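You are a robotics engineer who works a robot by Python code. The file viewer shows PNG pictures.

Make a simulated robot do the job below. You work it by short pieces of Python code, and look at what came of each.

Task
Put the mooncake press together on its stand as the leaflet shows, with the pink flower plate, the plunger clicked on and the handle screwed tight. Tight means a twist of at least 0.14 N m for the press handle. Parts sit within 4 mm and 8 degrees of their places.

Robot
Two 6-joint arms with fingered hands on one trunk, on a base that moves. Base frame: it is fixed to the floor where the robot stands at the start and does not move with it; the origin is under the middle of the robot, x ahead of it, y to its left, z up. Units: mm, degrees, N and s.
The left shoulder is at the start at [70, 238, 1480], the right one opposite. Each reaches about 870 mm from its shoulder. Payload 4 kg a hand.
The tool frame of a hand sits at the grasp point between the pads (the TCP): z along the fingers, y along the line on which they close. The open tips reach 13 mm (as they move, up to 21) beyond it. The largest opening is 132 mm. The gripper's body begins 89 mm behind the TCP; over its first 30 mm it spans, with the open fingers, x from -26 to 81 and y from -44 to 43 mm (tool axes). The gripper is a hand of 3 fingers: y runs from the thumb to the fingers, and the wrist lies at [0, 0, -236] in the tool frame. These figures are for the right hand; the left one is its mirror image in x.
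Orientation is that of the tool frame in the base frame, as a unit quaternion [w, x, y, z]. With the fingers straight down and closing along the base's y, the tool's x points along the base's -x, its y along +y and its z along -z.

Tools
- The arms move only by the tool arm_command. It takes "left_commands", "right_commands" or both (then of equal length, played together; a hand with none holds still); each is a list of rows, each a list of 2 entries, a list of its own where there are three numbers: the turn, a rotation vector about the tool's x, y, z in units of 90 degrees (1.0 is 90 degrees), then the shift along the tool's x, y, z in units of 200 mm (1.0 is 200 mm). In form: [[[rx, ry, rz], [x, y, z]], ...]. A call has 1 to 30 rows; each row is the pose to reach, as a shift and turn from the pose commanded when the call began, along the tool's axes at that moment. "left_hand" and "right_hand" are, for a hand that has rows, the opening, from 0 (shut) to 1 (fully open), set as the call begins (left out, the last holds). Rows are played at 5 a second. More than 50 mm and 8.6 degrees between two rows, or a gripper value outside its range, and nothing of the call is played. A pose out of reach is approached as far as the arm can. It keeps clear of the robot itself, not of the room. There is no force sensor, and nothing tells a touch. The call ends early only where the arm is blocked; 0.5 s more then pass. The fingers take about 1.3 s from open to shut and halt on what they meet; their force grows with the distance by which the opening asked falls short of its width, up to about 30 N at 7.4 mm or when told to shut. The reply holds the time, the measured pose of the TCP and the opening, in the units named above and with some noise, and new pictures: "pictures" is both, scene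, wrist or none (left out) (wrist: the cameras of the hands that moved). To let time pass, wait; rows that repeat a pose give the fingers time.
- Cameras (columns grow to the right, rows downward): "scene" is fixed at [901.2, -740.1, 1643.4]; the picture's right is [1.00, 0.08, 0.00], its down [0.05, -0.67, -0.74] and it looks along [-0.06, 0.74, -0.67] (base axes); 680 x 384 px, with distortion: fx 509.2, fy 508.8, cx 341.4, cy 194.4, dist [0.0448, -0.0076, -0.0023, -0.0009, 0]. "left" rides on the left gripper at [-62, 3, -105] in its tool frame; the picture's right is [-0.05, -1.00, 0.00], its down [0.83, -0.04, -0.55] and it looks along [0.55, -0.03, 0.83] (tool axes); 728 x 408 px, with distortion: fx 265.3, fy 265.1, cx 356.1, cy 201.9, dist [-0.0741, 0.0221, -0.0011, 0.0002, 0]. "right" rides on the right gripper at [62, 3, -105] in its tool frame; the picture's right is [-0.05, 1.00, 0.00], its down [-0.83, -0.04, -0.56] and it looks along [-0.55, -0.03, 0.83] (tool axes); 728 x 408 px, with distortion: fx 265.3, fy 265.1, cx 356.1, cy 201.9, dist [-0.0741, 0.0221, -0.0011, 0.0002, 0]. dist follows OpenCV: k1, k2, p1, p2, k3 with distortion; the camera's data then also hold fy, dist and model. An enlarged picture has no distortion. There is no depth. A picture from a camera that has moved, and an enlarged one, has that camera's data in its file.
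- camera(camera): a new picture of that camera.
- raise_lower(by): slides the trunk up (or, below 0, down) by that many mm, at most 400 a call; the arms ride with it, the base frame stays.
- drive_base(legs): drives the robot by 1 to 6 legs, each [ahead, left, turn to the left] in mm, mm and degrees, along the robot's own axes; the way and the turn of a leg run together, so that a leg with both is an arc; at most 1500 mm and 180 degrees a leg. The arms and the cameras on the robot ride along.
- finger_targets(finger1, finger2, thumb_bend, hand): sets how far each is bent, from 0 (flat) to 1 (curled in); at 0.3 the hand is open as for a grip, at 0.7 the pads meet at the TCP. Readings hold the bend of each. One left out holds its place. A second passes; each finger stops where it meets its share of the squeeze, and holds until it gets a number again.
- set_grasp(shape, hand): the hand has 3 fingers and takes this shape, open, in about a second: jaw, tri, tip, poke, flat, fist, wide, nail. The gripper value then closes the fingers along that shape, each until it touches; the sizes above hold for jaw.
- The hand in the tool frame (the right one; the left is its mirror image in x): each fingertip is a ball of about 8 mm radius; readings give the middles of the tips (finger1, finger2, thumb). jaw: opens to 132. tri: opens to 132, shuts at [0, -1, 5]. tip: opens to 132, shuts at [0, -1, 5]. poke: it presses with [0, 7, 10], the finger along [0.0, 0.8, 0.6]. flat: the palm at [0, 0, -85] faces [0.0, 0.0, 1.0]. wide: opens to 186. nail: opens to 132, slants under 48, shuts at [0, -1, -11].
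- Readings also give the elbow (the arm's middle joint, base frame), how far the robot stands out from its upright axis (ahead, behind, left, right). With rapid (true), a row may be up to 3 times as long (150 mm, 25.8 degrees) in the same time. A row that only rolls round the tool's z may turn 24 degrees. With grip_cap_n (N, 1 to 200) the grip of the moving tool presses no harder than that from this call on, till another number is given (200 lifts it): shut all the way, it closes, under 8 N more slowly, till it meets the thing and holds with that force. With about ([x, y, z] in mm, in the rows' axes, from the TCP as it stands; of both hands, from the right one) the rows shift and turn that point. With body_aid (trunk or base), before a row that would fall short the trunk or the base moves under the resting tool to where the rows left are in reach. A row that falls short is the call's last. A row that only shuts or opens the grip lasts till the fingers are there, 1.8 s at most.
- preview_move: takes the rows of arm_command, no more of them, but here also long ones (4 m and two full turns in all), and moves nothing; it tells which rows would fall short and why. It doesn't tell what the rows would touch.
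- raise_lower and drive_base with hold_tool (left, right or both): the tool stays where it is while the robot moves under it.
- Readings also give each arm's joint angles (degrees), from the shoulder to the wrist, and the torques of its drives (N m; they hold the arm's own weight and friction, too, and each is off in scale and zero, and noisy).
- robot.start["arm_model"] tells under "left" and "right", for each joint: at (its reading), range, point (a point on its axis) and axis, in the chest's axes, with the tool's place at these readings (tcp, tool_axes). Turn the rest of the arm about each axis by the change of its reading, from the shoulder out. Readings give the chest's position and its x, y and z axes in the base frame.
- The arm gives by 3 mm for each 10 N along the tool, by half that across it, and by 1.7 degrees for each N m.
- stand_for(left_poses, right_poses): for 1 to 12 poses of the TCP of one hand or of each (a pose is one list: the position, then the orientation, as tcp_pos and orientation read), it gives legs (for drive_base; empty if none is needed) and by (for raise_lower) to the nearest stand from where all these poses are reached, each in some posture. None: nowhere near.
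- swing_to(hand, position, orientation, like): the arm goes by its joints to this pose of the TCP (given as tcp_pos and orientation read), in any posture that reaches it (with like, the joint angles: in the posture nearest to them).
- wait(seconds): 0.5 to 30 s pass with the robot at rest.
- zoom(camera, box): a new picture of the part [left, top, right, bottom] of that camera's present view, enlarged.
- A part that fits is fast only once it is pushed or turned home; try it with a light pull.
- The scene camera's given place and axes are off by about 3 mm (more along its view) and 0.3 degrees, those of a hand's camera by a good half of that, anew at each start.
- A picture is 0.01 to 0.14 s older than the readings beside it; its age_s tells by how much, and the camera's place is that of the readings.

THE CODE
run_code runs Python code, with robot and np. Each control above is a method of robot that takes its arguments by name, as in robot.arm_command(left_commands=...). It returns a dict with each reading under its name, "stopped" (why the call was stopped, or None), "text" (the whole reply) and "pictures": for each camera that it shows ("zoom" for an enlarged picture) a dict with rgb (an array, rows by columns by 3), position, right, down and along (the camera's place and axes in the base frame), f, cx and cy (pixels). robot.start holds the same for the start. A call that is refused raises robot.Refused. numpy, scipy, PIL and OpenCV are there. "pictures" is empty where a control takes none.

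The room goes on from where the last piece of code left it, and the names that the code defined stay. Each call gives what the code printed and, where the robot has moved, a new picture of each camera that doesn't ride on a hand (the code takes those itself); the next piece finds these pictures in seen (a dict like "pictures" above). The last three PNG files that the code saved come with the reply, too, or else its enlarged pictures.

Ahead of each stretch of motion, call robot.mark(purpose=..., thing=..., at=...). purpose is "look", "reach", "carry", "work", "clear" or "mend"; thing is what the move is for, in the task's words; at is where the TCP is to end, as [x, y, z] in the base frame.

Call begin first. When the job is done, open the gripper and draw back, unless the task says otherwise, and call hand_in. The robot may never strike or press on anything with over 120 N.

Request:
begin()

```text
The code runs in /workdir/runs/start0.
time: 0.0
left_tcp_pos: [460.0, 225.4, 1029.0]
left_orientation: [0.0, 0.001, 1.0, 0.0]
left_finger_gap: 131.8
left_shape: jaw
left_bend: [0.3, 0.3, 0.3]
left_fingertips: [[-11.6, 73.9, 5.1], [12.2, 73.7, 4.9], [-0.5, -74.7, 4.1]]
left_joint angles: [10.2, -2.5, 0.0, 103.2, -2.7, -113.3, 89.4]
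left_joint torques: [8.98, -1.11, -0.23, 5.79, 0.04, 0.09, -0.07]
left_elbow: [155.9, 224.4, 1169.6]
right_tcp_pos: [533.6, -180.4, 1002.5]
right_orientation: [-0.001, 0.001, 1.0, 0.0]
right_finger_gap: 131.8
right_shape: jaw
right_bend: [0.3, 0.3, 0.3]
right_fingertips: [[11.5, 74.1, 5.0], [-11.9, 74.1, 5.4], [-0.3, -74.8, 4.4]]
right_joint angles: [22.0, -8.2, 0.0, 81.1, -7.8, -103.2, -88.7]
right_joint torques: [8.67, -2.08, 0.29, 7.57, 0.04, -0.23, -0.03]
right_elbow: [216.9, -194.9, 1194.4]
trunk travel left (down, up): [-925.0, 15.0]
robot x, y, heading: [-1.2, -0.2, -0.0]
stands out: [571.0, 269.0, 309.0, 300.0]
chest position: [3.4, 0.9, 1479.2]
chest axes: [[1.0, 0.0, -0.0025], [0.0, 1.0, -0.0002], [0.0025, 0.0002, 1.0]]
at 0 s; pictures: scene
```

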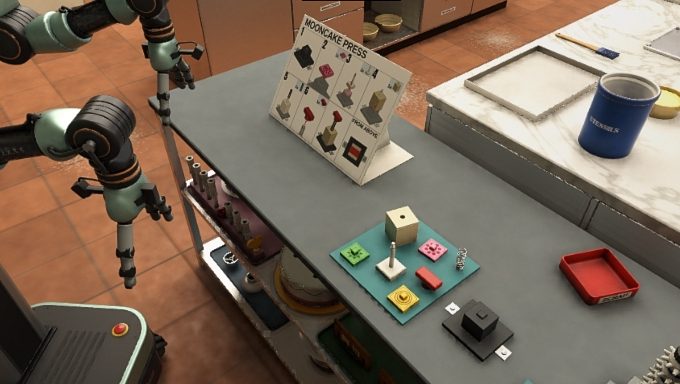

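```python
from PIL import Image
import cv2
print(robot.start.keys())
print(robot.start['arm_model'])
def save(p,name):
    Image.fromarray(p['rgb']).save(name)
def z(box,name,cam='scene'):
    r=robot.zoom(camera=cam,box=box)
    p=r['pictures']['zoom']; save(p,name); print({k:v for k,v in p.items() if k!='rgb'},p['rgb'].shape)
    return p
zl=z([260,5,430,195],'leaf.png')
zp=z([325,195,495,330],'parts.png')
zs=z([425,285,530,375],'stand.png')
```

```text
dict_keys(['stopped', 'text', 'time', 'left_tcp_pos', 'left_orientation', 'left_finger_gap', 'left_shape', 'left_bend', 'left_fingertips', 'left_joint angles', 'left_joint torques', 'left_elbow', 'right_tcp_pos', 'right_orientation', 'right_finger_gap', 'right_shape', 'right_bend', 'right_fingertips', 'right_joint angles', 'right_joint torques', 'right_elbow', 'trunk travel left (down, up)', 'robot x, y, heading', 'stands out', 'chest position', 'chest axes', 'pictures', 'arm_model'])
{'left': {'at': [10.21, -2.53, 0.0, 103.23, -2.7, -113.35, 89.37], 'range': [[-66.0, 170.0], [-23.0, 147.0], [0.0, 0.0], [2.0, 144.0], [-164.0, 164.0], [-115.0, 115.0], [-172.0, 172.0]], 'point': [[66.4, 167.6, 0.6], [66.4, 237.4, 0.6], [83.6, 233.2, -93.9], [153.3, 223.4, -309.0], [257.8, 223.1, -296.0], [454.4, 225.2, -210.3], [454.6, 225.2, -265.3]], 'axis': [[0.0, -1.0, -0.0002], [0.9837, 0.0, 0.1796], [0.0, 0.0, 0.0], [-0.0079, -0.999, 0.0432], [-0.9165, -0.01, -0.3998], [0.011, -0.9999, 0.0], [-0.0038, -0.0001, 1.0]], 'slides': [False, False, False, False, False, False, False], 'tcp': [455.3, 225.3, -446.6], 'tool_axes': [[-1.0, 0.0, -0.0038], [0.0, 1.0, 0.0001], [0.0038, 0.0001, -1.0]]}, 'right': {'at': [22.04, -8.24, 0.0, 81.13, -7.84, -103.17, -88.69], 'range': [[-66.0, 170.0], [-23.0, 147.0], [0.0, 0.0], [2.0, 144.0], [-164.0, 164.0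], [-115.0, 115.0], [-172.0, 172.0]], 'point': [[66.4, -168.1, 0.6], [66.4, -237.9, 0.6], [102.3, -224.1, -87.6], [213.8, -191.9, -281.9], [318.8, -185.4, -287.3], [527.4, -180.7, -237.7], [527.6, -180.7, -292.7]], 'axis': [[0.0, -1.0, -0.0002], [-0.926, 0.0001, -0.3775], [0.0, 0.0, 0.0], [0.0541, -0.9896, -0.1329], [0.9726, 0.0221, 0.2316], [0.0228, -0.9997, -0.0003], [0.0038, 0.0004, -1.0]], 'slides': [False, False, False, False, False, False, False], 'tcp': [528.3, -180.6, -474.0], 'tool_axes': [[-1.0, 0.0002, -0.0038], [0.0002, 1.0, 0.0004], [0.0038, 0.0004, -1.0]]}}
{'position': array([ 901.2, -740.1, 1643.4]), 'right': array([0.9968, 0.0805, 0.    ]), 'down': array([ 0.0538, -0.6665, -0.7435]), 'along': array([-0.0598,  0.7411, -0.6687]), 'f': 1039.3, 'cx': 332.5, 'cy': 383.5, 'age_s': 0.053} (385, 680, 3)
{'position': array([ 901.2, -740.1, 1643.4]), 'right': array([0.9968, 0.0805, 0.    ]), 'down': array([ 0.0538, -0.6665, -0.7435]), 'along': array([-0.0598,  0.7411, -0.6687]), 'f': 1452.6, 'cx': 145.0, 'cy': -1.7, 'age_s': 0.053} (385, 680, 3)
{'position': array([ 901.2, -740.1, 1643.4]), 'right': array([0.9968, 0.0805, 0.    ]), 'down': array([ 0.0538, -0.6665, -0.7435]), 'along': array([-0.0598,  0.7411, -0.6687]), 'f': 2184.8, 'cx': -241.2, 'cy': -387.7, 'age_s': 0.053} (385, 680, 3)
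at 0 s; pictures: leaf.png, parts.png, stand.png
```

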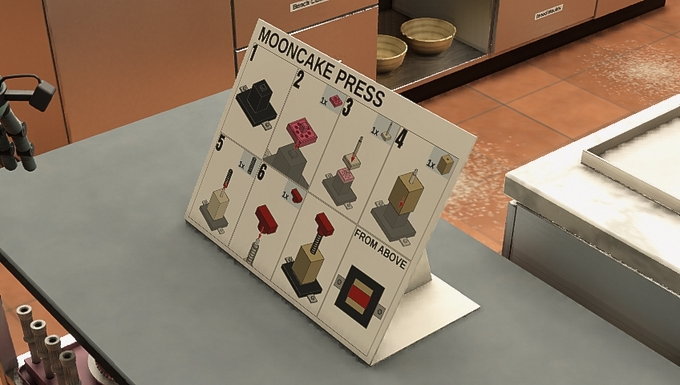

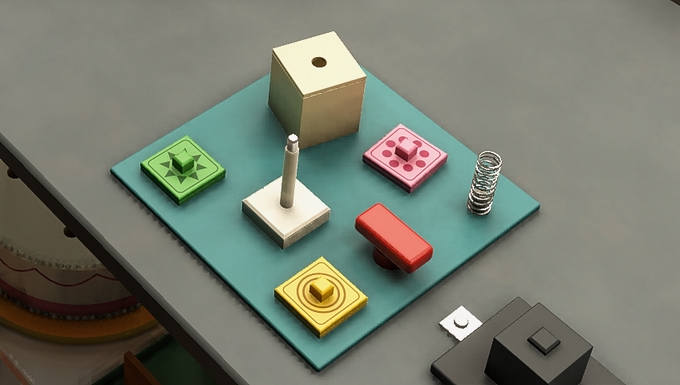

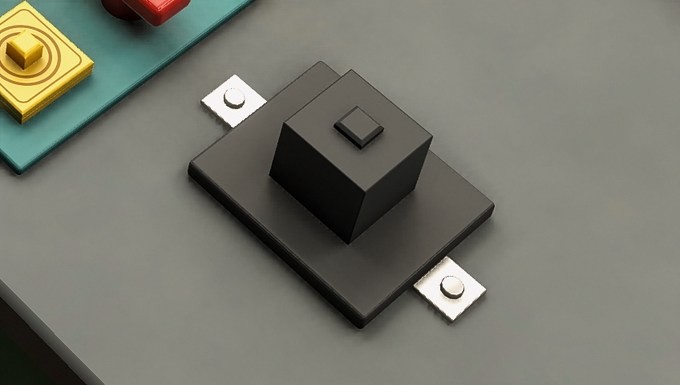

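```python
a=z([285,30,365,110],'leaf1.png')
b=z([335,60,415,140],'leaf2.png')
c=z([268,70,348,160],'leaf3.png')
```

```text
{'position': array([ 901.2, -740.1, 1643.4]), 'right': array([0.9968, 0.0805, 0.    ]), 'down': array([ 0.0538, -0.6665, -0.7435]), 'along': array([-0.0598,  0.7411, -0.6687]), 'f': 2472.5, 'cx': 419.3, 'cy': 793.5, 'age_s': 0.053} (385, 680, 3)
{'position': array([ 901.2, -740.1, 1643.4]), 'right': array([0.9968, 0.0805, 0.    ]), 'down': array([ 0.0538, -0.6665, -0.7435]), 'along': array([-0.0598,  0.7411, -0.6687]), 'f': 2462.6, 'cx': 177.8, 'cy': 647.3, 'age_s': 0.053} (385, 680, 3)
{'position': array([ 901.2, -740.1, 1643.4]), 'right': array([0.9968, 0.0805, 0.    ]), 'down': array([ 0.0538, -0.6665, -0.7435]), 'along': array([-0.0598,  0.7411, -0.6687]), 'f': 2188.8, 'cx': 483.2, 'cy': 532.6, 'age_s': 0.053} (385, 680, 3)
at 0 s; pictures: leaf1.png, leaf2.png, leaf3.png
```

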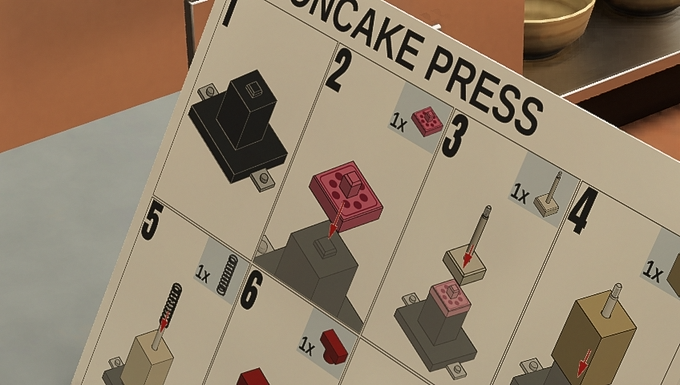

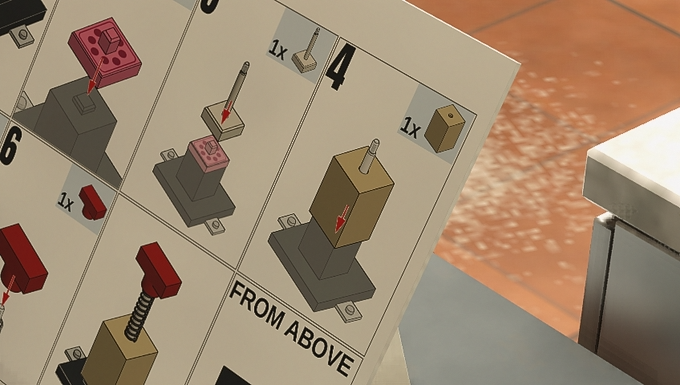

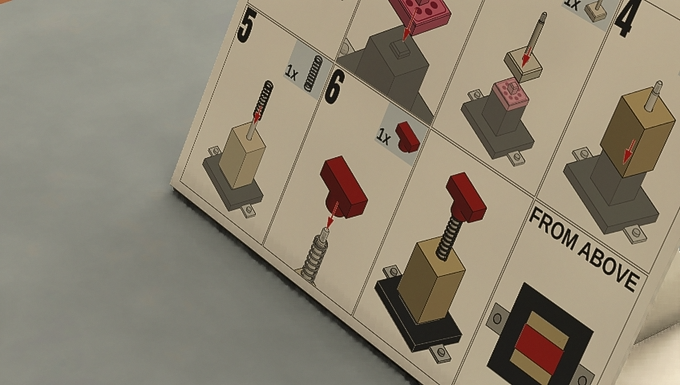

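```python
d=z([315,105,395,185],'leaf4.png')
e=z([370,200,483,264],'p1.png')
f=z([365,235,478,315],'p2.png')
```

```text
{'position': array([ 901.2, -740.1, 1643.4]), 'right': array([0.9968, 0.0805, 0.    ]), 'down': array([ 0.0538, -0.6665, -0.7435]), 'along': array([-0.0598,  0.7411, -0.6687]), 'f': 2455.1, 'cx': 274.5, 'cy': 430.1, 'age_s': 0.053} (385, 680, 3)
{'position': array([ 901.2, -740.1, 1643.4]), 'right': array([0.9968, 0.0805, 0.    ]), 'down': array([ 0.0538, -0.6665, -0.7435]), 'along': array([-0.0598,  0.7411, -0.6687]), 'f': 3062.0, 'cx': -170.8, 'cy': -33.9, 'age_s': 0.053} (385, 680, 3)
{'position': array([ 901.2, -740.1, 1643.4]), 'right': array([0.9968, 0.0805, 0.    ]), 'down': array([ 0.0538, -0.6665, -0.7435]), 'along': array([-0.0598,  0.7411, -0.6687]), 'f': 2452.7, 'cx': -45.2, 'cy': -195.8, 'age_s': 0.053} (385, 680, 3)
at 0 s; pictures: leaf4.png, p1.png, p2.png
```

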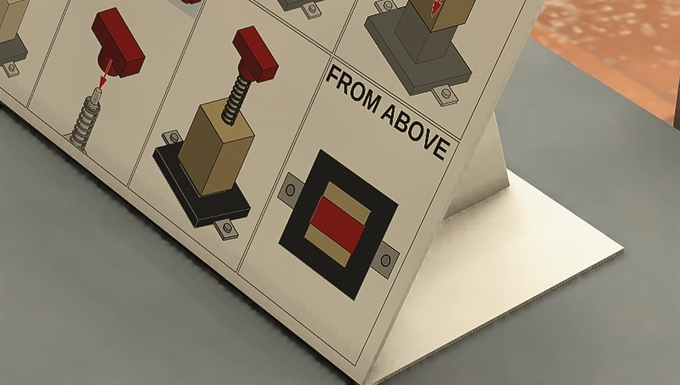

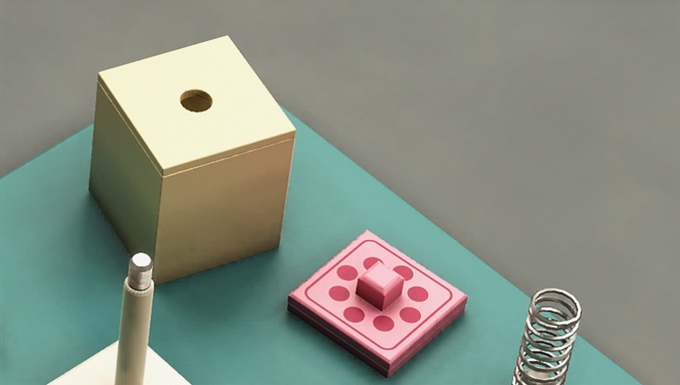

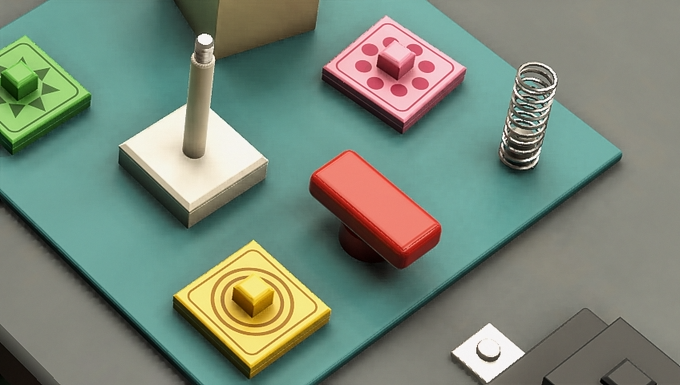

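```python
pl=robot.camera(camera='left')['pictures']['left']; save(pl,'L0.png')
pr=robot.camera(camera='right')['pictures']['right']; save(pr,'R0.png')
ps=robot.camera(camera='scene')['pictures']['scene']; save(ps,'S0.png')
for p in (pl,pr,ps): print({k:v for k,v in p.items() if k!='rgb'})
```

```text
{'position': array([ 522. ,  227.4, 1134.7]), 'right': array([ 0.0529, -0.9986,  0.0011]), 'down': array([-0.8311, -0.0434,  0.5545]), 'along': array([-0.5536, -0.0302, -0.8322]), 'f': 265.3, 'cx': 356.1, 'cy': 201.9, 'fy': 265.1, 'dist': array([-0.0741,  0.0221, -0.0011,  0.0002,  0.    ]), 'model': 'radial', 'age_s': 0.029}
{'position': array([ 471.4, -177.4, 1107. ]), 'right': array([5.200e-02, 9.986e-01, 7.000e-04]), 'down': array([ 0.831 , -0.0437,  0.5546]), 'along': array([ 0.5538, -0.0283, -0.8321]), 'f': 265.3, 'cx': 356.1, 'cy': 201.9, 'fy': 265.1, 'dist': array([-0.0741,  0.0221, -0.0011,  0.0002,  0.    ]), 'model': 'radial', 'age_s': 0.03}
{'position': array([ 901.2, -740.1, 1643.4]), 'right': array([0.9968, 0.0805, 0.    ]), 'down': array([ 0.0538, -0.6665, -0.7435]), 'along': array([-0.0598,  0.7411, -0.6687]), 'f': 509.2, 'cx': 341.4, 'cy': 194.4, 'fy': 508.8, 'dist': array([ 0.0448, -0.0076, -0.0023, -0.0009,  0.    ]), 'model': 'radial', 'age_s': 0.053}
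at 0 s; pictures: L0.png, R0.png, S0.png
```

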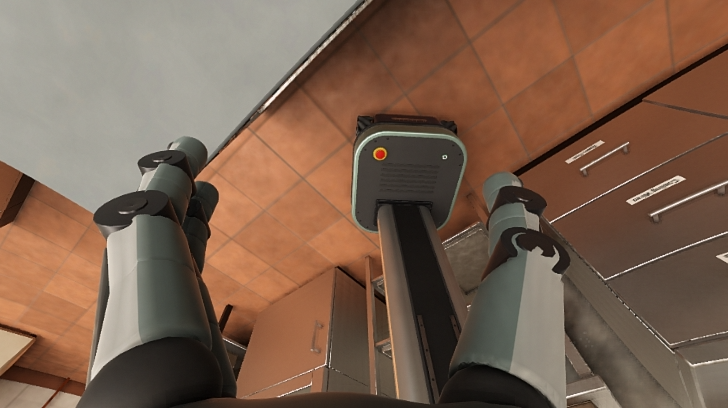

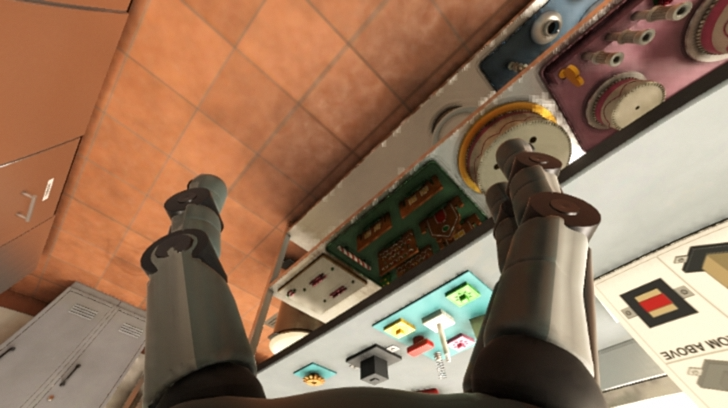

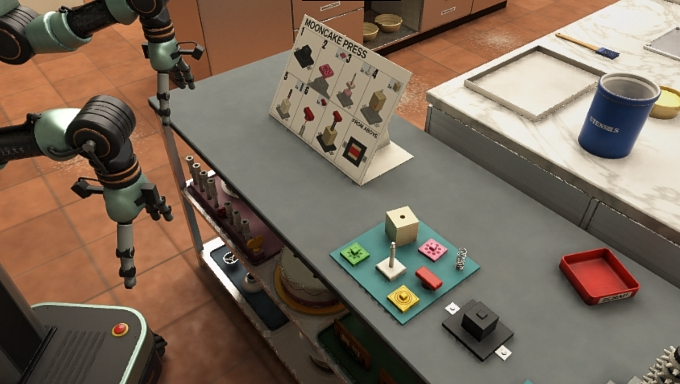

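```python
zr=z([340,260,520,400],'zr.png','right')
zm=z([325,235,490,330],'zm.png')
```

```text
{'position': array([ 471.4, -177.4, 1107. ]), 'right': array([5.200e-02, 9.986e-01, 7.000e-04]), 'down': array([ 0.831 , -0.0437,  0.5546]), 'along': array([ 0.5538, -0.0283, -0.8321]), 'f': 714.7, 'cx': 153.0, 'cy': -157.4, 'age_s': 0.03} (409, 728, 3)
{'position': array([ 901.2, -740.1, 1643.4]), 'right': array([0.9968, 0.0805, 0.    ]), 'down': array([ 0.0538, -0.6665, -0.7435]), 'along': array([-0.0598,  0.7411, -0.6687]), 'f': 2066.4, 'cx': 72.5, 'cy': -165.0, 'age_s': 0.053} (385, 680, 3)
at 0 s; pictures: zr.png, zm.png
```

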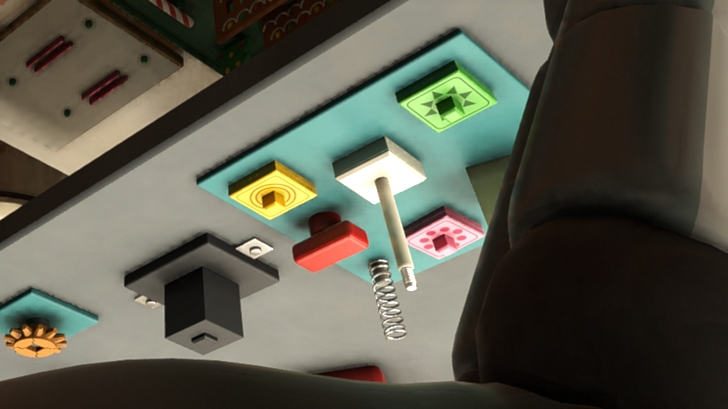

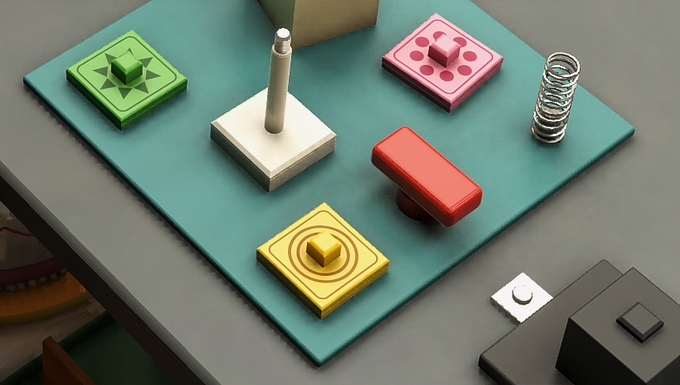

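```python
def ray(p,uv):
    u,v=uv
    if 'dist' in p:
        K=np.array([[p['f'],0,p['cx']],[0,p['fy'],p['cy']],[0,0,1]])
        x,y=cv2.undistortPointsIter(np.array([[[u,v]]],float),K,np.array(p['dist']),None,None,(3,50,1e-9))[0,0]
    else:
        x=(u-p['cx'])/p['f']; y=(v-p['cy'])/p['f']
    d=x*np.array(p['right'])+y*np.array(p['down'])+np.array(p['along'])
    return np.array(p['position'],float),d/np.linalg.norm(d)
def proj(p,P):
    P=np.atleast_2d(P)-np.array(p['position'])
    M=np.array([p['right'],p['down'],p['along']])
    c=P@np.linalg.inv(M)
    x=c[:,0]/c[:,2];y=c[:,1]/c[:,2]
    if 'dist' in p:
        k1,k2,p1,p2,k3=p['dist'];r2=x*x+y*y;s=1+k1*r2+k2*r2*r2+k3*r2**3
        x,y=x*s+2*p1*x*y+p2*(r2+2*x*x), y*s+p1*(r2+2*y*y)+2*p2*x*y
        return np.c_[p['f']*x+p['cx'],p['fy']*y+p['cy']]
    return np.c_[p['f']*x+p['cx'],p['f']*y+p['cy']]
def tri(*obs):
    A=np.zeros((3,3));b=np.zeros(3);rs=[]
    for p,uv in obs:
        o,d=ray(p,uv);M=np.eye(3)-np.outer(d,d);A+=M;b+=M@o;rs.append((o,M))
    X=np.linalg.solve(A,b)
    return X.round(1),[round(float(np.linalg.norm(M@(X-o))),1) for o,M in rs]
def onz(p,uv,zz):
    o,d=ray(p,uv);return o+d*(zz-o[2])/d[2]
for n,u1,u2 in [('matL',(23,78),(461,31)),('matF',(319,362),(197,182)),('rodtop',(283,33),(411,288)),('green',(127,62),(449,109)),('yellow',(323,243),(274,201)),('pink',(445,45),(444,243)),('spring',(562,64),(396,335)),('nub',(640,319),(204,341)),('screw',(522,292),(255,250))]:
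    print(n,tri((zm,u1),(zr,u2)))
```

```text
matL (array([816. ,  -9.1, 808.9]), [1.3, 1.3])
matF (array([ 972.8, -172. ,  806.3]), [1.5, 1.5])
rodtop (array([948.8, -44.4, 893.6]), [0.8, 0.8])
green (array([871. , -10.4, 825.2]), [0.6, 0.6])
yellow (array([ 973.4, -116.7,  822.9]), [0.3, 0.3])
pink (array([1039.1,   16.3,  823.5]), [1.0, 1.0])
spring (array([1090.8,  -25.8,  862.9]), [0.8, 0.8])
nub (array([1113.5, -171. ,  854.9]), [0.9, 0.9])
screw (array([1070.9, -126.2,  807.7]), [0.7, 0.7])
at 0 s; pictures: none, as the robot has not moved
```

```python
def zc(cx,cy,name,cam='scene',k=6):
    W,H=(680,384) if cam=='scene' else (728,408)
    w,h=W/k,H/k
    box=[int(round(cx-w/2)),int(round(cy-h/2)),int(round(cx+w/2)),int(round(cy+h/2))]
    p=robot.zoom(camera=cam,box=box)['pictures']['zoom']
    if name: save(p,name)
    return p
def crop(p,box,name,k=3,grid=20,pts=None,lines=None,gamma=1.0):
    x0,y0,x1,y1=box
    im=p['rgb']
    if gamma!=1.0: im=(255*(im/255.)**gamma).astype(np.uint8)
    M=np.array([[k,0,-x0*k],[0,k,-y0*k]],float)
    im=cv2.warpAffine(im,M,(int((x1-x0)*k),int((y1-y0)*k)),flags=cv2.INTER_CUBIC)
    if grid:
        for x in range((x0//grid+1)*grid,x1,grid):
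            cv2.line(im,(int((x-x0)*k),0),(int((x-x0)*k),6),(255,255,0),1);cv2.putText(im,str(x),(int((x-x0)*k)-10,18),0,0.35,(255,255,0),1)
        for y in range((y0//grid+1)*grid,y1,grid):
            cv2.line(im,(0,int((y-y0)*k)),(6,int((y-y0)*k)),(255,255,0),1);cv2.putText(im,str(y),(8,int((y-y0)*k)+4),0,0.35,(255,255,0),1)
    if pts is not None:
        for u in proj(p,pts): cv2.drawMarker(im,(int(round((u[0]-x0)*k)),int(round((u[1]-y0)*k))),(0,255,255),0,8,1)
    if lines is not None:
        for L in lines:
            u=(proj(p,np.array(L))-[x0,y0])*k
            cv2.polylines(im,[np.round(u*16).astype(np.int32)],False,(0,255,255),1,cv2.LINE_AA,4)
    if name: Image.fromarray(im).save(name)
    return im
Zst=zc(478,328,'a.png'); Zpl=zc(405,262,'b.png'); Zsl=zc(415,232,None); Zh=zc(440,270,'c.png')
```

```text
at 0 s; pictures: a.png, b.png, c.png
```

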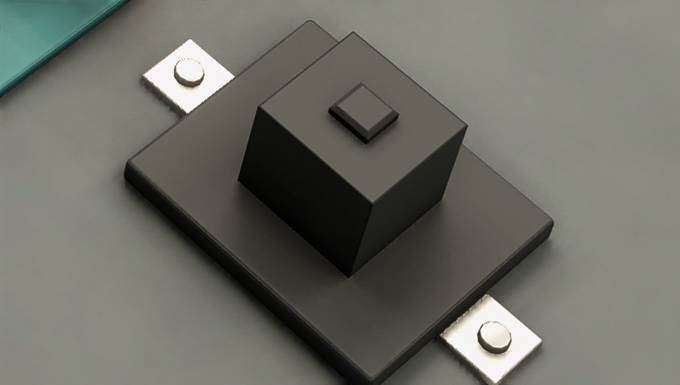

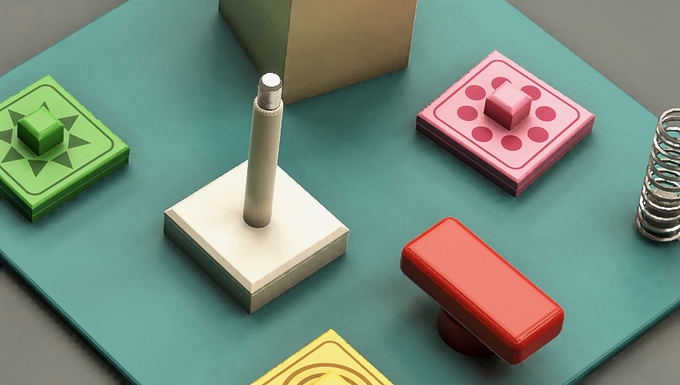

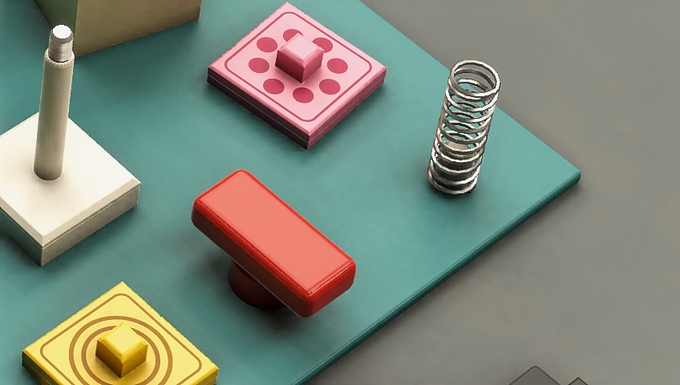

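```python
def vert(p,uv,XY):
    o,d=ray(p,uv); t=np.dot(np.array(XY[:2])-o[:2],d[:2])/np.dot(d[:2],d[:2]); return o[2]+t*d[2]
def quad(p,uvs,zz,name):
    P=np.array([onz(p,u,zz) for u in uvs]); c=P.mean(0)
    E=np.roll(P,-1,0)-P
    print(name,'c',c.round(1),'len',np.linalg.norm(E,axis=1).round(1),'ang',np.degrees(np.arctan2(E[:,1],E[:,0])).round(1))
    return P
ZM=806.0
# mat
quad(zp,[(110,171),(318,370),(540,206),(325,33)],ZM,'mat')
# plunger
b=onz(Zpl,(250,313),ZM); print(b, vert(Zpl,(251,293),b))
b2=onz(Zpl,(164,235),ZM); print(b2, vert(Zpl,(164,214),b2))
b3=onz(Zpl,(346,252),ZM); print(b3, vert(Zpl,(349,232),b3))
P=quad(Zpl,[(164,214),(251,293),(349,232),(262,153)],vert(Zpl,(251,293),b),'plunger')
c=P.mean(0); print('rod base',vert(Zpl,(257,218),c),'shoulder',vert(Zpl,(268,103),c),'top',vert(Zpl,(270,80),c))
print('rod dia', np.linalg.norm(onz(Zpl,(244,216),822)-onz(Zpl,(271,219),822)), np.linalg.norm(onz(Zpl,(258,93),889)-onz(Zpl,(281,95),889)))
# pink
b=onz(Zpl,(517,197),ZM); h=vert(Zpl,(518,181),b); print(b,h)
P=quad(Zpl,[(416,115),(518,181),(595,116),(495,50)],h,'pink'); c=P.mean(0); print('peg top',vert(Zpl,(508,96),c))
quad(Zpl,[(486,97),(510,112),(531,97),(507,81)],vert(Zpl,(508,96),c),'peg')
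# sleeve
b=onz(e,(156,282),ZM); h=vert(e,(164,170),b); print(b,h)
b=onz(e,(279,248),ZM); print(b,vert(e,(296,129),b))
b=onz(e,(89,189),ZM); print(b,vert(e,(98,73),b))
quad(e,[(98,73),(164,170),(296,129),(228,35)],h,'sleeve')
print('hole',onz(e,(196.5,100.5),h),np.linalg.norm(onz(e,(180,100),h)-onz(e,(213,101),h)))
# spring
b=onz(Zh,(452,175),ZM+1); h=vert(Zh,(475,80),b);print('spring',b,h,onz(Zh,(475,80),h),np.linalg.norm(onz(Zh,(449,78),h)-onz(Zh,(501,82),h)))
# handle
b=onz(Zh,(259,285),ZM);h=vert(Zh,(275,232),b);print('handle',b,h)
quad(Zh,[(191,201),(309,299),(358,264),(241,167)],h,'handle')
# stand
b=onz(zs,(361,329),803);h=vert(zs,(364,318),b);print('base',b,h)
quad(zs,[(189,164),(364,318),(495,205),(321,60)],h,'standbase')
b=onz(Zst,(349,277),h);h2=vert(Zst,(372,203),b);print(b,h2)
P=quad(Zst,[(258,106),(372,203),(467,126),(353,31)],h2,'post');c=P.mean(0);h3=vert(Zst,(364,108),c);print(h3)
quad(Zst,[(329,110),(366,140),(399,114),(362,83)],h3-1,'nub')
```

```text
mat c [976.5 -11.7 806. ] len [226.9 227.5 235.6 234.6] ang [ -46.4   43.2  131.9 -134.7]
[947.77174757 -74.20491227 806.        ] 816.8529743965452
[917.10033262 -41.94723916 806.        ] 817.3690937901224
[981.17900539 -44.4870021  806.        ] 816.9239130147554
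plunger c [949.  -42.6 816.9] len [44.9 45.1 45.8 46.2] ang [ -46.7   41.3  131.9 -137.6]
rod base 819.138637853569 shoulder 878.8149339912212 top 890.2072616465366
rod dia 9.421191432595945 7.655474210895433
[1042.54946271  -14.27012296  806.        ] 814.5034536746363
pink c [1039.2   17.3  814.5] len [45.4 44.7 45.9 46.1] ang [ -39.1   48.4  139.  -131. ]
peg top 824.5051572139336
peg c [1039.    17.   824.5] len [10.6 11.2 10.9 11.6] ang [ -38.7   44.9  138.9 -133.2]
[959.7709965   24.86764647 806.        ] 864.570035410926
[1005.23512175   45.51554861  806.        ] 868.3483419821347
[934.43934069  70.17737788 806.        ] 866.9188257440351
sleeve c [970.2  61.  864.6] len [53.4 53.2 53.  53.6] ang [ -63.2   27.3  116.4 -153.1]
hole [970.19726936  61.12576271 864.57003541] 11.93372989134165
spring [1092.27321283  -22.90139622  807.        ] 857.2990575343538 [1092.41827444  -22.94007439  857.29905753] 17.59497141291635
handle [1022.2720581   -76.46879688  806.        ] 835.2340494828335
handle c [1024.   -76.9  835.2] len [53.7 23.3 53.8 23.9] ang [ -45.6   43.   133.7 -136.9]
base [1115.3968854  -238.53798425  803.        ] 811.5306624133624
standbase c [1113.2 -173.   811.5] len [97.7 87.5 98.6 89.4] ang [ -45.8   43.1  133.1 -136.4]
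[1112.71170091 -203.59956734  811.53066241] 851.4710128587276
post c [1113.3 -172.3  851.5] len [44.3 44.  44.8 44.6] ang [ -46.3   42.7  132.8 -136.6]
855.2494873463435
nub c [1113.2 -172.9  854.2] len [14.1 15.2 14.4 15.6] ang [ -45.2   42.5  133.1 -136.2]
at 0 s; pictures: none, as the robot has not moved
```

```python
A0=np.radians(43.3)
nv=np.array([np.cos(A0),np.sin(A0),0]); lv=np.array([-np.sin(A0),np.cos(A0),0])
def loc(P): return np.array([P@nv,P@lv,P[2]]).round(0)
for n,uv in [('edge1',(150,97)),('edge2',(300,250)),('edge3',(428,383)),('leafBL',(268,117)),('leafBR',(360,184)),('leafback',(414,157))]:
    print(n,loc(onz(ps,uv,803)))
# leaflet top corners: same lateral coordinate as the bottom corners
for uvb,uvt in [((268,117),(305,14)),((360,184),(411,72))]:
    B=onz(ps,uvb,803); BL=onz(ps,(268,117),803);BR=onz(ps,(360,184),803); w=(BL-BR)/np.linalg.norm(BL-BR)
    o,d=ray(ps,uvt); t=((B-o)@w)/(d@w); print('top',loc(o+t*d))
print('stand',loc(np.array([1113,-172.5,851])))
print('estop',tri((ps,(120,329)),(pl,(380,154))))
for uv in [(365,132),(455,133),(358,117),(455,121),(410,114)]:
    print(uv,onz(pl,uv,300).round(0),onz(pl,uv,120).round(0))
print('cam',loc(np.array([901,-740,1643.])))
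```

```text
edge1 [551. 295. 803.]
edge2 [ 547. -513.  803.]
edge3 [ 543. -906.  803.]
leafBL [777. -24. 803.]
leafBR [ 794. -426.  803.]
leafback [ 978. -432.  803.]
top [ 932.  -18. 1069.]
top [ 946. -420. 1060.]
stand [ 692. -889.  851.]
estop (array([138.3, 119.4, 246.2]), [3.9, 3.9])
(365, 132) [239. 183. 300.] [178. 173. 120.]
(455, 133) [ 253. -111.  300.] [ 195. -184.  120.]
(358, 117) [286. 208. 300.] [236. 204. 120.]
(455, 121) [ 292. -101.  300.] [ 243. -172.  120.]
(410, 114) [305.  46. 300.] [258.   7. 120.]
cam [  148. -1156.  1643.]
at 0 s; pictures: none, as the robot has not moved
```

```python
from scipy.spatial.transform import Rotation as Rot
from scipy.optimize import least_squares
am=robot.start['arm_model']['right']
def fk(q):
    T=np.eye(4)
    for i in range(7):
        ax=np.array(am['axis'][i]);
        if np.linalg.norm(ax)<0.5: continue
        R=Rot.from_rotvec(ax/np.linalg.norm(ax)*np.radians(q[i]-am['at'][i])).as_matrix();p=np.array(am['point'][i])
        M=np.eye(4);M[:3,:3]=R;M[:3,3]=p-R@p;T=T@M
    return T[:3,:3]@np.array(am['tcp'])+T[:3,3], T[:3,:3]@np.array(am['tool_axes']).T
def Rdown(yaw):
    # yaw = direction of tool y (thumb->fingers) in degrees
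    y=np.array([np.cos(np.radians(yaw)),np.sin(np.radians(yaw)),0]);zz=np.array([0,0,-1.]);return np.c_[np.cross(y,zz),y,zz]
def ik(P,R,q0=(22,0,0,80,0,-100,0)):
    def f(x):
        q=[x[0],x[1],0,x[2],x[3],x[4],x[5]];p,r=fk(q);return np.r_[p-P,100*Rot.from_matrix(r.T@R).as_rotvec()]
    s=least_squares(f,[q0[0],q0[1],q0[3],q0[4],q0[5],q0[6]]);return s.x.round(0),round(np.linalg.norm(s.fun),1)
for n0,Yc,dz in [(185,438,-80),(185,380,-80),(185,380,-60)]:
    print(n0,Yc,dz)
    for nm,(X,Y,Z,yaw) in dict(pink=(76,189,828,5),plunger=(-30,207,826,-1),sleeve=(56,268,865,-16.5),sleevehi=(56,268,1010,0),spring=(87,123,850,0),handle=(0,131,840,0),st=(0,0,875,0),sthi=(0,0,1015,0),sthand=(0,0,975,0)).items():
        print('  ',nm,ik(np.array([692+X-n0-4,Y-Yc,Z-1479-dz]),Rdown(yaw)))
ps_=[robot.camera(camera='right') for i in range(6)]
print(ps_[0].keys())
print(np.array([p['pictures']['right']['position'] for p in ps_]))
print(ps_[0]['text'])
```

```text
185 438 -80
   pink (array([ 35.,   1.,  44.,   1., -79.,  -6.]), np.float64(0.0))
   plunger (array([ 11.,  -1.,  79.,  -1., -90.,   1.]), np.float64(0.0))
   sleeve (array([ 29.,  -8.,  60.,  -7., -89.,  20.]), np.float64(0.0))
   sleevehi (array([  32.,  -10.,   82.,   -9., -114.,    2.]), np.float64(0.0))
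   spring (array([ 38.,   8.,  42.,   6., -80.,  -6.]), np.float64(0.0))
   handle (array([ 17.,   9.,  73.,   9., -90.,  -3.]), np.float64(0.0))
   st (array([ 20.,  25.,  68.,  24., -90.,  -9.]), np.float64(0.0))
   sthi (array([  23.,   33.,   87.,   32., -111.,   -2.]), np.float64(0.0))
   sthand (array([  21.,   31.,   83.,   30., -105.,   -4.]), np.float64(0.0))
185 380 -80
   pink (array([ 35.,  -5.,  43.,  -4., -78.,  -1.]), np.float64(0.0))
   plunger (array([ 11.,  -9.,  78.,  -9., -89.,   3.]), np.float64(0.0))
   sleeve (array([ 30., -14.,  56., -12., -87.,  24.]), np.float64(0.0))
   sleevehi (array([  32.,  -18.,   78.,  -16., -111.,    4.]), np.float64(0.0))
   spring (array([ 37.,   2.,  45.,   2., -82.,  -1.]), np.float64(0.0))
   handle (array([ 17.,   1.,  74.,   1., -91.,  -0.]), np.float64(0.0))
   st (array([ 18.,  19.,  75.,  18., -93.,  -5.]), np.float64(0.0))
   sthi (array([  22.,   25.,   93.,   26., -115.,    1.]), np.float64(0.0))
   sthand (array([  20.,   23.,   89.,   23., -109.,   -1.]), np.float64(0.0))
185 380 -60
   pink (array([ 38.,  -4.,  34.,  -4., -73.,  -1.]), np.float64(0.0))
   plunger (array([ 12.,  -9.,  74.,  -8., -86.,   3.]), np.float64(0.0))
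   sleeve (array([ 31., -13.,  51., -12., -83.,  25.]), np.float64(0.0))
   sleevehi (array([  31.,  -17.,   76.,  -15., -108.,    4.]), np.float64(0.0))
   spring (array([ 39.,   2.,  38.,   1., -77.,  -2.]), np.float64(0.0))
   handle (array([ 17.,   1.,  70.,   1., -87.,  -0.]), np.float64(0.0))
   st (array([ 18.,  18.,  71.,  17., -90.,  -6.]), np.float64(0.0))
   sthi (array([  21.,   24.,   91.,   24., -112.,    0.]), np.float64(0.0))
   sthand (array([  19.,   23.,   87.,   22., -106.,   -1.]), np.float64(0.0))
dict_keys(['stopped', 'text', 'taken', 'pictures'])
[[ 471.4 -177.4 1107. ]
 [ 471.4 -177.4 1107. ]
 [ 471.4 -177.4 1107. ]
 [ 471.4 -177.4 1107. ]
 [ 471.4 -177.4 1107. ]
 [ 471.4 -177.4 1107. ]]
taken
at 0 s; pictures: none, as the robot has not moved
```

```python
th=A0
D=185*nv-451*lv
Mx=np.array([[np.sin(th),-(1-np.cos(th))],[1-np.cos(th),np.sin(th)]])/th
al=np.linalg.solve(Mx,D[:2]-np.array([-1.2,-0.2]));print(D,al)
robot.mark(purpose='reach',thing='pink flower plate',at=[float(v) for v in (718*nv-631*lv+[0,0,1002])])
r=robot.drive_base(legs=[[float(al[0]),float(al[1]),43.3]])
print(r['text'])
last=r
V=[]
def snap(name=None):
    p=robot.camera(camera='right')['pictures']['right']
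    if name: save(p,name)
    return p
v0=snap('v0.png')
```

```text
[ 443.94203734 -201.34911841    0.        ] [ 347.74467761 -359.68636193]
time: 3.1
left_tcp_pos: [622.7, 267.5, 1029.5]
left_orientation: [0.0, -0.36, 0.933, -0.001]
left_finger_gap: 131.8
left_shape: jaw
left_bend: [0.3, 0.3, 0.3]
left_fingertips: [[-11.6, 73.9, 5.1], [12.2, 73.7, 4.9], [-0.5, -74.7, 4.1]]
left_joint angles: [10.2, -2.5, 0.0, 103.2, -2.7, -113.4, 89.4]
left_joint torques: [9.67, -0.73, -0.42, 5.59, 0.14, 0.15, 0.02]
left_elbow: [398.1, 63.5, 1171.2]
right_tcp_pos: [950.4, 16.3, 1001.3]
right_orientation: [0.0, -0.36, 0.933, -0.001]
right_finger_gap: 131.8
right_shape: jaw
right_bend: [0.3, 0.3, 0.3]
right_fingertips: [[11.5, 74.1, 5.0], [-11.9, 74.1, 5.4], [-0.3, -74.8, 4.4]]
right_joint angles: [22.0, -8.3, 0.0, 81.1, -7.9, -103.2, -88.7]
right_joint torques: [8.51, -1.09, 0.33, 7.55, 0.1, -0.04, 0.12]
right_elbow: [726.1, -209.3, 1196.5]
trunk travel left (down, up): [-925.0, 15.0]
robot x, y, heading: [432.3, -208.8, 42.0]
stands out: [570.0, 259.0, 310.0, 298.0]
chest position: [435.4, -206.8, 1478.5]
chest axes: [[0.7411, 0.6714, -0.0011], [-0.6714, 0.7411, -0.0012], [0.0, 0.0016, 1.0]]
at 3 s; pictures: scene, v0.png
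```

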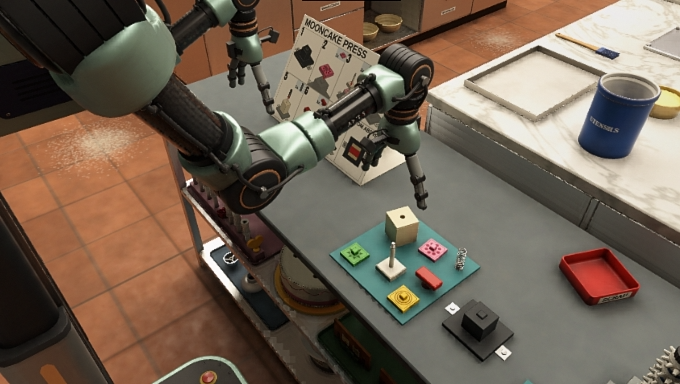

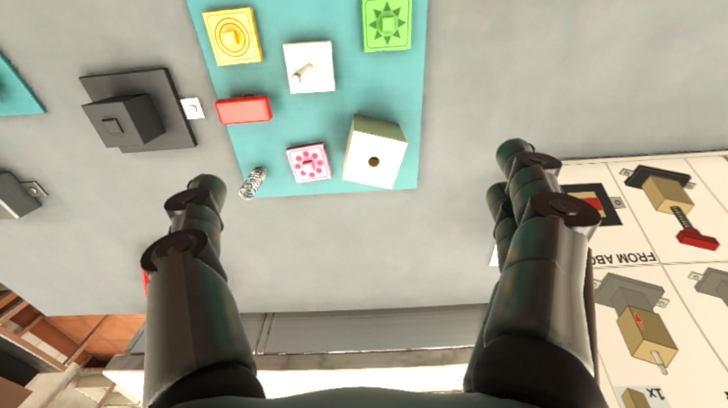

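```python
H0={}
H0['pink']=zc(308,163,'a.png','right')
H0['stand']=zc(125,122,'b.png','right',k=5)
H0['sleeve']=zc(375,158,'c.png','right',k=5)
H0['plunger']=zc(308,68,None,'right')
H0['handle']=zc(243,110,None,'right')
H0['spring']=zc(253,183,None,'right')
H0['green']=zc(388,35,None,'right')
H0['yellow']=zc(232,38,None,'right')
```

```text
at 3 s; pictures: a.png, b.png, c.png
```

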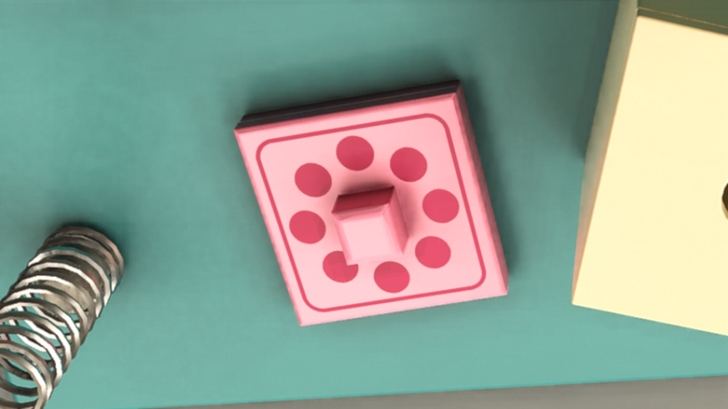

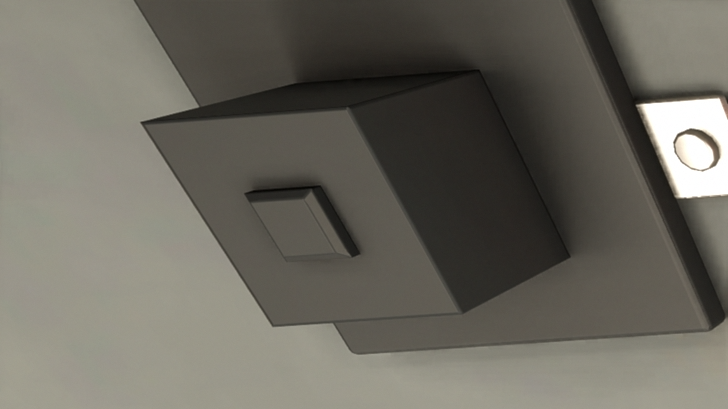

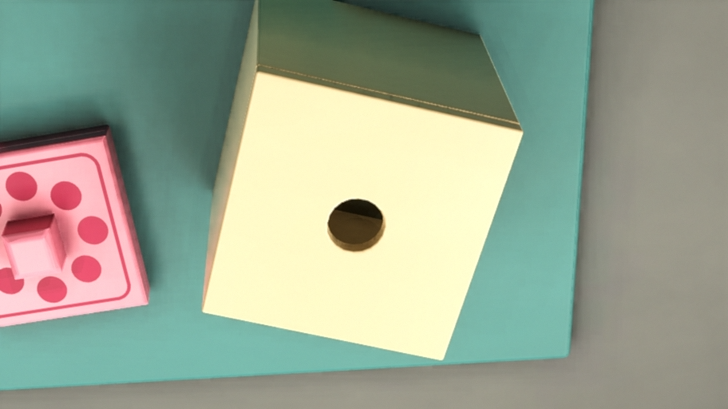

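```python
save(H0['plunger'],'a.png');save(H0['handle'],'b.png');save(H0['spring'],'c.png')
```

```text
at 3 s; pictures: a.png, b.png, c.png
```

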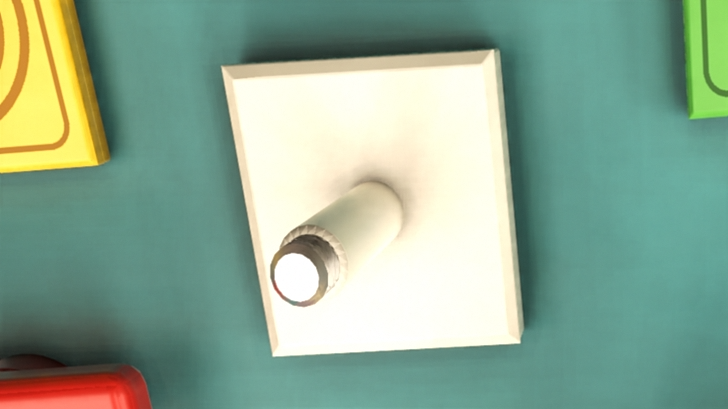

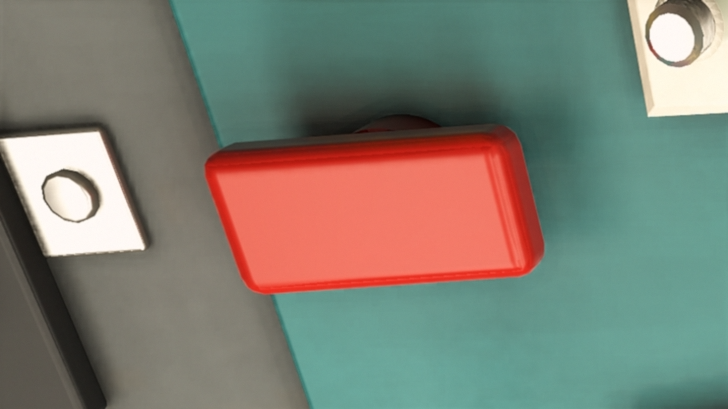

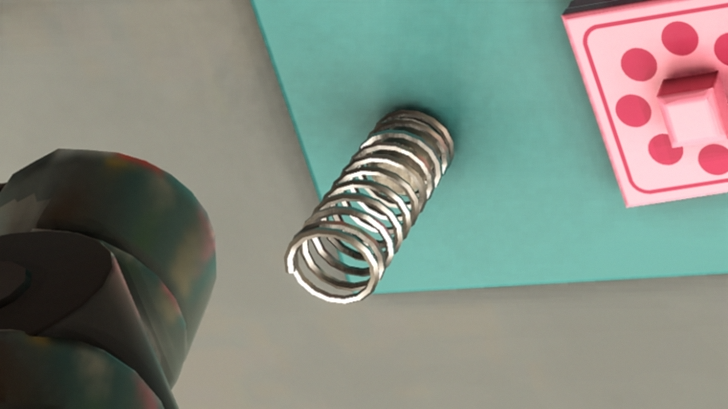

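```python
OB={}  # name -> list of (picture, uv)
def ob(n,p,uv): OB.setdefault(n,[]).append((p,np.array(uv,float)))
for n,u1,u2 in [('postNL',(258,106),(349,107)),('postNR',(372,203),(141,123)),('postFR',(467,126),(274,326)),('postFL',(353,31),(463,314)),('postNLb',(238,180),(480,70)),('screwL',(189,71),(695,150))]:
    ob(n,Zst,u1);ob(n,H0['stand'],u2)
for n,u1,u2 in [('slNL',(98,73),(522,131)),('slNR',(164,170),(256,71)),('slFR',(296,129),(203,312)),('slFL',(228,35),(444,360)),('hole',(196.5,100.5),(356,225))]:
    ob(n,e,u1);ob(n,H0['sleeve'],u2)
ob('rodtop',Zpl,(270,80));ob('rodtop',H0['plunger'],(297,277))
ob('springtop',Zh,(475,80));ob('springtop',H0['spring'],(333,265))
def dots(p,box=None,amin=100,amax=20000):
    im=cv2.GaussianBlur(p['rgb'],(0,0),1.0).astype(float)
    g=im[...,1]/(im[...,0]+1)
    m=((g<0.5)&(im[...,0]>120)&(im[...,2]>im[...,1])).astype(np.uint8)
    m=cv2.morphologyEx(m,cv2.MORPH_OPEN,np.ones((7,7),np.uint8))
    cs,_=cv2.findContours(m,cv2.RETR_LIST,cv2.CHAIN_APPROX_NONE);out=[]
    for c in cs:
        a=cv2.contourArea(c)
        if amin<a<amax and len(c)>10:
            (x,y),(A,B),an=cv2.fitEllipse(c)
            out.append((round(x,1),round(y,1),round(A,1),round(B,1),round(a/(np.pi*A*B/4),2)))
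    return out
print(dots(e));print(dots(H0['pink']))
for n in OB: print(n,tri(*OB[n]))
```

```text
[(382.6, 322.2, 14.5, 18.7, 0.98), (409.5, 314.4, 13.1, 18.4, 0.99), (354.2, 313.7, 13.5, 19.4, 0.99), (417.5, 293.5, 11.8, 16.8, 0.98), (390.8, 297.2, 12.5, 25.4, 0.94), (338.9, 293.1, 12.4, 17.5, 0.99), (346.9, 272.5, 11.8, 17.7, 0.98)]
[(391.4, 276.6, 29.0, 33.9, 1.0), (338.9, 267.1, 25.9, 34.4, 0.94), (432.4, 251.8, 29.7, 34.2, 1.0), (307.1, 226.6, 29.9, 35.4, 1.0), (374.2, 217.1, 49.5, 75.0, 0.45), (440.1, 205.5, 31.3, 35.3, 1.0), (312.9, 179.6, 30.7, 36.0, 1.0), (407.7, 164.5, 32.9, 35.9, 1.0), (354.8, 153.3, 32.4, 37.0, 1.0)]
postNL (array([1085.3, -167.1,  847.9]), [2.9, 2.9])
postNR (array([1115.8, -199.5,  848.4]), [2.8, 2.8])
postFR (array([1148.2, -169.2,  848.1]), [2.7, 2.7])
postFL (array([1117.6, -136.4,  848.5]), [2.8, 2.8])
postNLb (array([1085.5, -167.3,  808.1]), [3.0, 3.0])
screwL (array([1074.3, -123.3,  803.6]), [3.0, 3.0])
slNL (array([937.9,  71.3, 867.4]), [3.8, 3.8])
slNR (array([961.5,  24.3, 867.1]), [3.4, 3.4])
slFR (array([1007.7,   46.6,  869.9]), [3.1, 3.1])
slFL (array([984.1,  92.4, 871.2]), [3.1, 3.1])
hole (array([972.8,  58.6, 869.3]), [3.3, 3.3])
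rodtop (array([952.4, -39.8, 888.7]), [3.6, 3.6])
springtop (array([1094.2,  -22.3,  859.3]), [2.6, 2.6])
at 3 s; pictures: none, as the robot has not moved
```

```python
st0=last
robot.mark(purpose='reach',thing='pink flower plate',at=[950,16,921])
last=robot.raise_lower(by=-80); print(last['text']); st1=last
v1=snap('v1.png')
```

```text
time: 4.6
left_tcp_pos: [623.7, 268.5, 949.2]
left_orientation: [0.0, -0.36, 0.933, 0.0]
left_finger_gap: 131.8
left_shape: jaw
left_bend: [0.3, 0.3, 0.3]
left_fingertips: [[-11.6, 73.9, 5.1], [12.2, 73.7, 4.9], [-0.5, -74.7, 4.1]]
left_joint angles: [10.2, -2.4, 0.0, 103.2, -2.6, -113.4, 89.4]
left_joint torques: [8.71, -1.18, -0.39, 5.73, 0.0, 0.15, -0.03]
left_elbow: [399.0, 63.1, 1086.9]
right_tcp_pos: [952.5, 15.8, 921.7]
right_orientation: [-0.001, -0.36, 0.933, 0.0]
right_finger_gap: 131.8
right_shape: jaw
right_bend: [0.3, 0.3, 0.3]
right_fingertips: [[11.5, 74.1, 5.0], [-11.9, 74.1, 5.4], [-0.3, -74.8, 4.4]]
right_joint angles: [22.1, -8.2, 0.0, 81.0, -7.8, -103.2, -88.7]
right_joint torques: [7.84, -1.4, 0.19, 7.68, 0.08, -0.03, 0.07]
right_elbow: [722.5, -203.4, 1115.5]
trunk travel left (down, up): [-845.0, 95.0]
robot x, y, heading: [432.6, -208.8, 42.0]
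stands out: [572.0, 259.0, 309.0, 300.0]
chest position: [438.4, -205.4, 1398.9]
chest axes: [[0.7411, 0.6714, -0.0025], [-0.6714, 0.7411, -0.0001], [0.0018, 0.0018, 1.0]]
at 5 s; pictures: scene, v1.png
```

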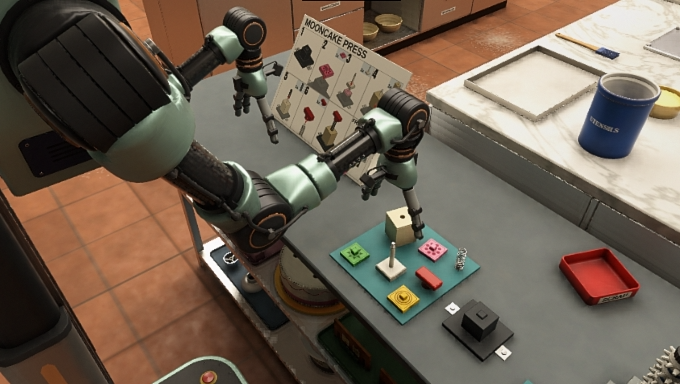

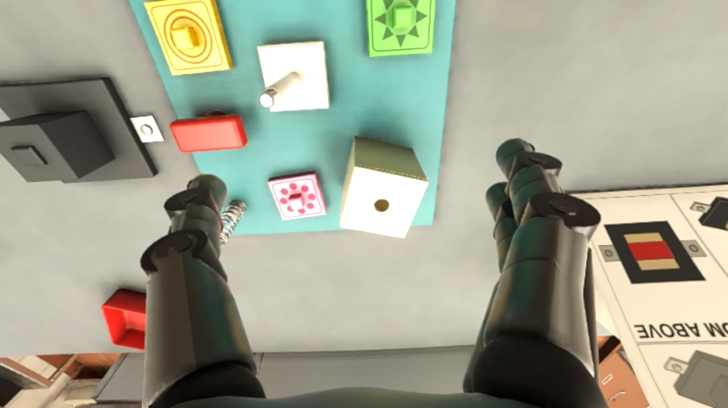

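```python
H1={}
H1['pink']=zc(297,195,'a.png','right')
H1['stand']=zc(73,140,'b.png','right',k=5)
H1['sleeve']=zc(383,190,'c.png','right',k=3.6)
H1['plunger']=zc(293,77,None,'right',k=5)
H1['handle']=zc(208,132,None,'right')
H1['green']=zc(400,35,None,'right')
H1['yellow']=zc(190,40,None,'right')
H1['screw']=zc(146,128,None,'right')
H1['leaf']=zc(655,255,None,'right',k=4)
print(dots(H1['pink']))
print({k:v for k,v in H1['pink'].items() if k!='rgb'})
print({k:v for k,v in v1.items() if k!='rgb'})
```

```text
Traceback (most recent call last):
  File "code16", line 11, in <module>
    H1['leaf']=zc(655,255,None,'right',k=4)
               ~~^^^^^^^^^^^^^^^^^^^^^^^^^^
  File "code7", line 6, in zc
    p=robot.zoom(camera=cam,box=box)['pictures']['zoom']
      ~~~~~~~~~~^^^^^^^^^^^^^^^^^^^^
Refused: 746 is not a number from 0 to 728
at 5 s; pictures: a.png, b.png, c.png
```

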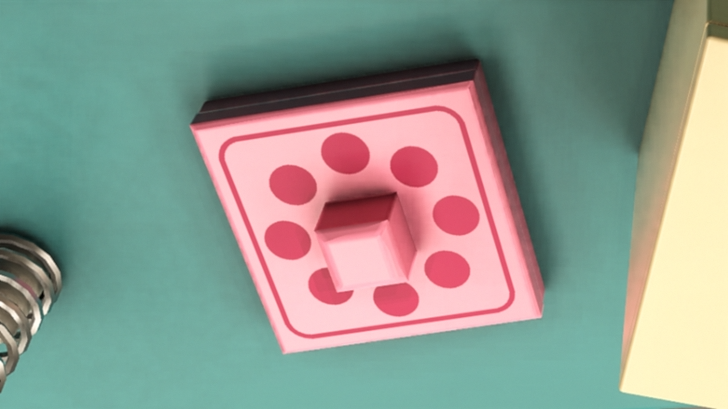

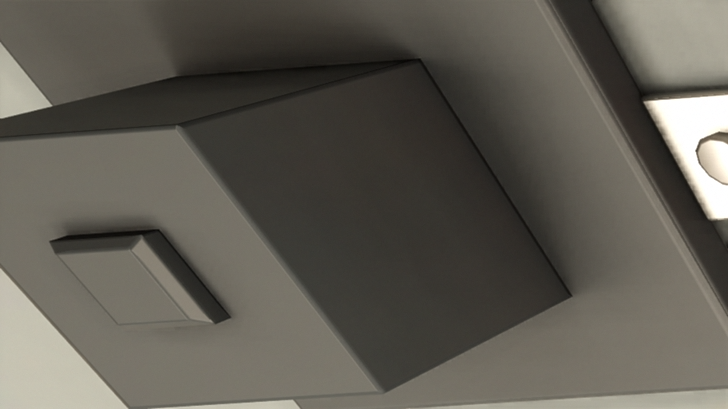

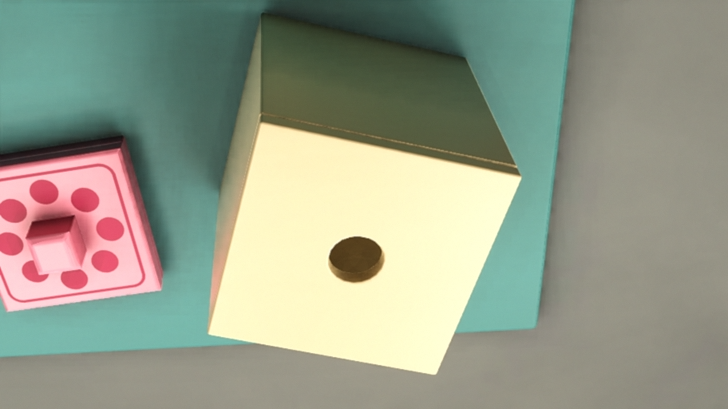

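```python
save(H1['plunger'],'a.png');save(H1['handle'],'b.png');save(H1['leaf'],'c.png')
```

```text
Traceback (most recent call last):
  File "code17", line 2, in <module>
    save(H1['plunger'],'a.png');save(H1['handle'],'b.png');save(H1['leaf'],'c.png')
                                                                ~~^^^^^^^^
KeyError: 'leaf'
at 5 s; pictures: a.png, b.png
```

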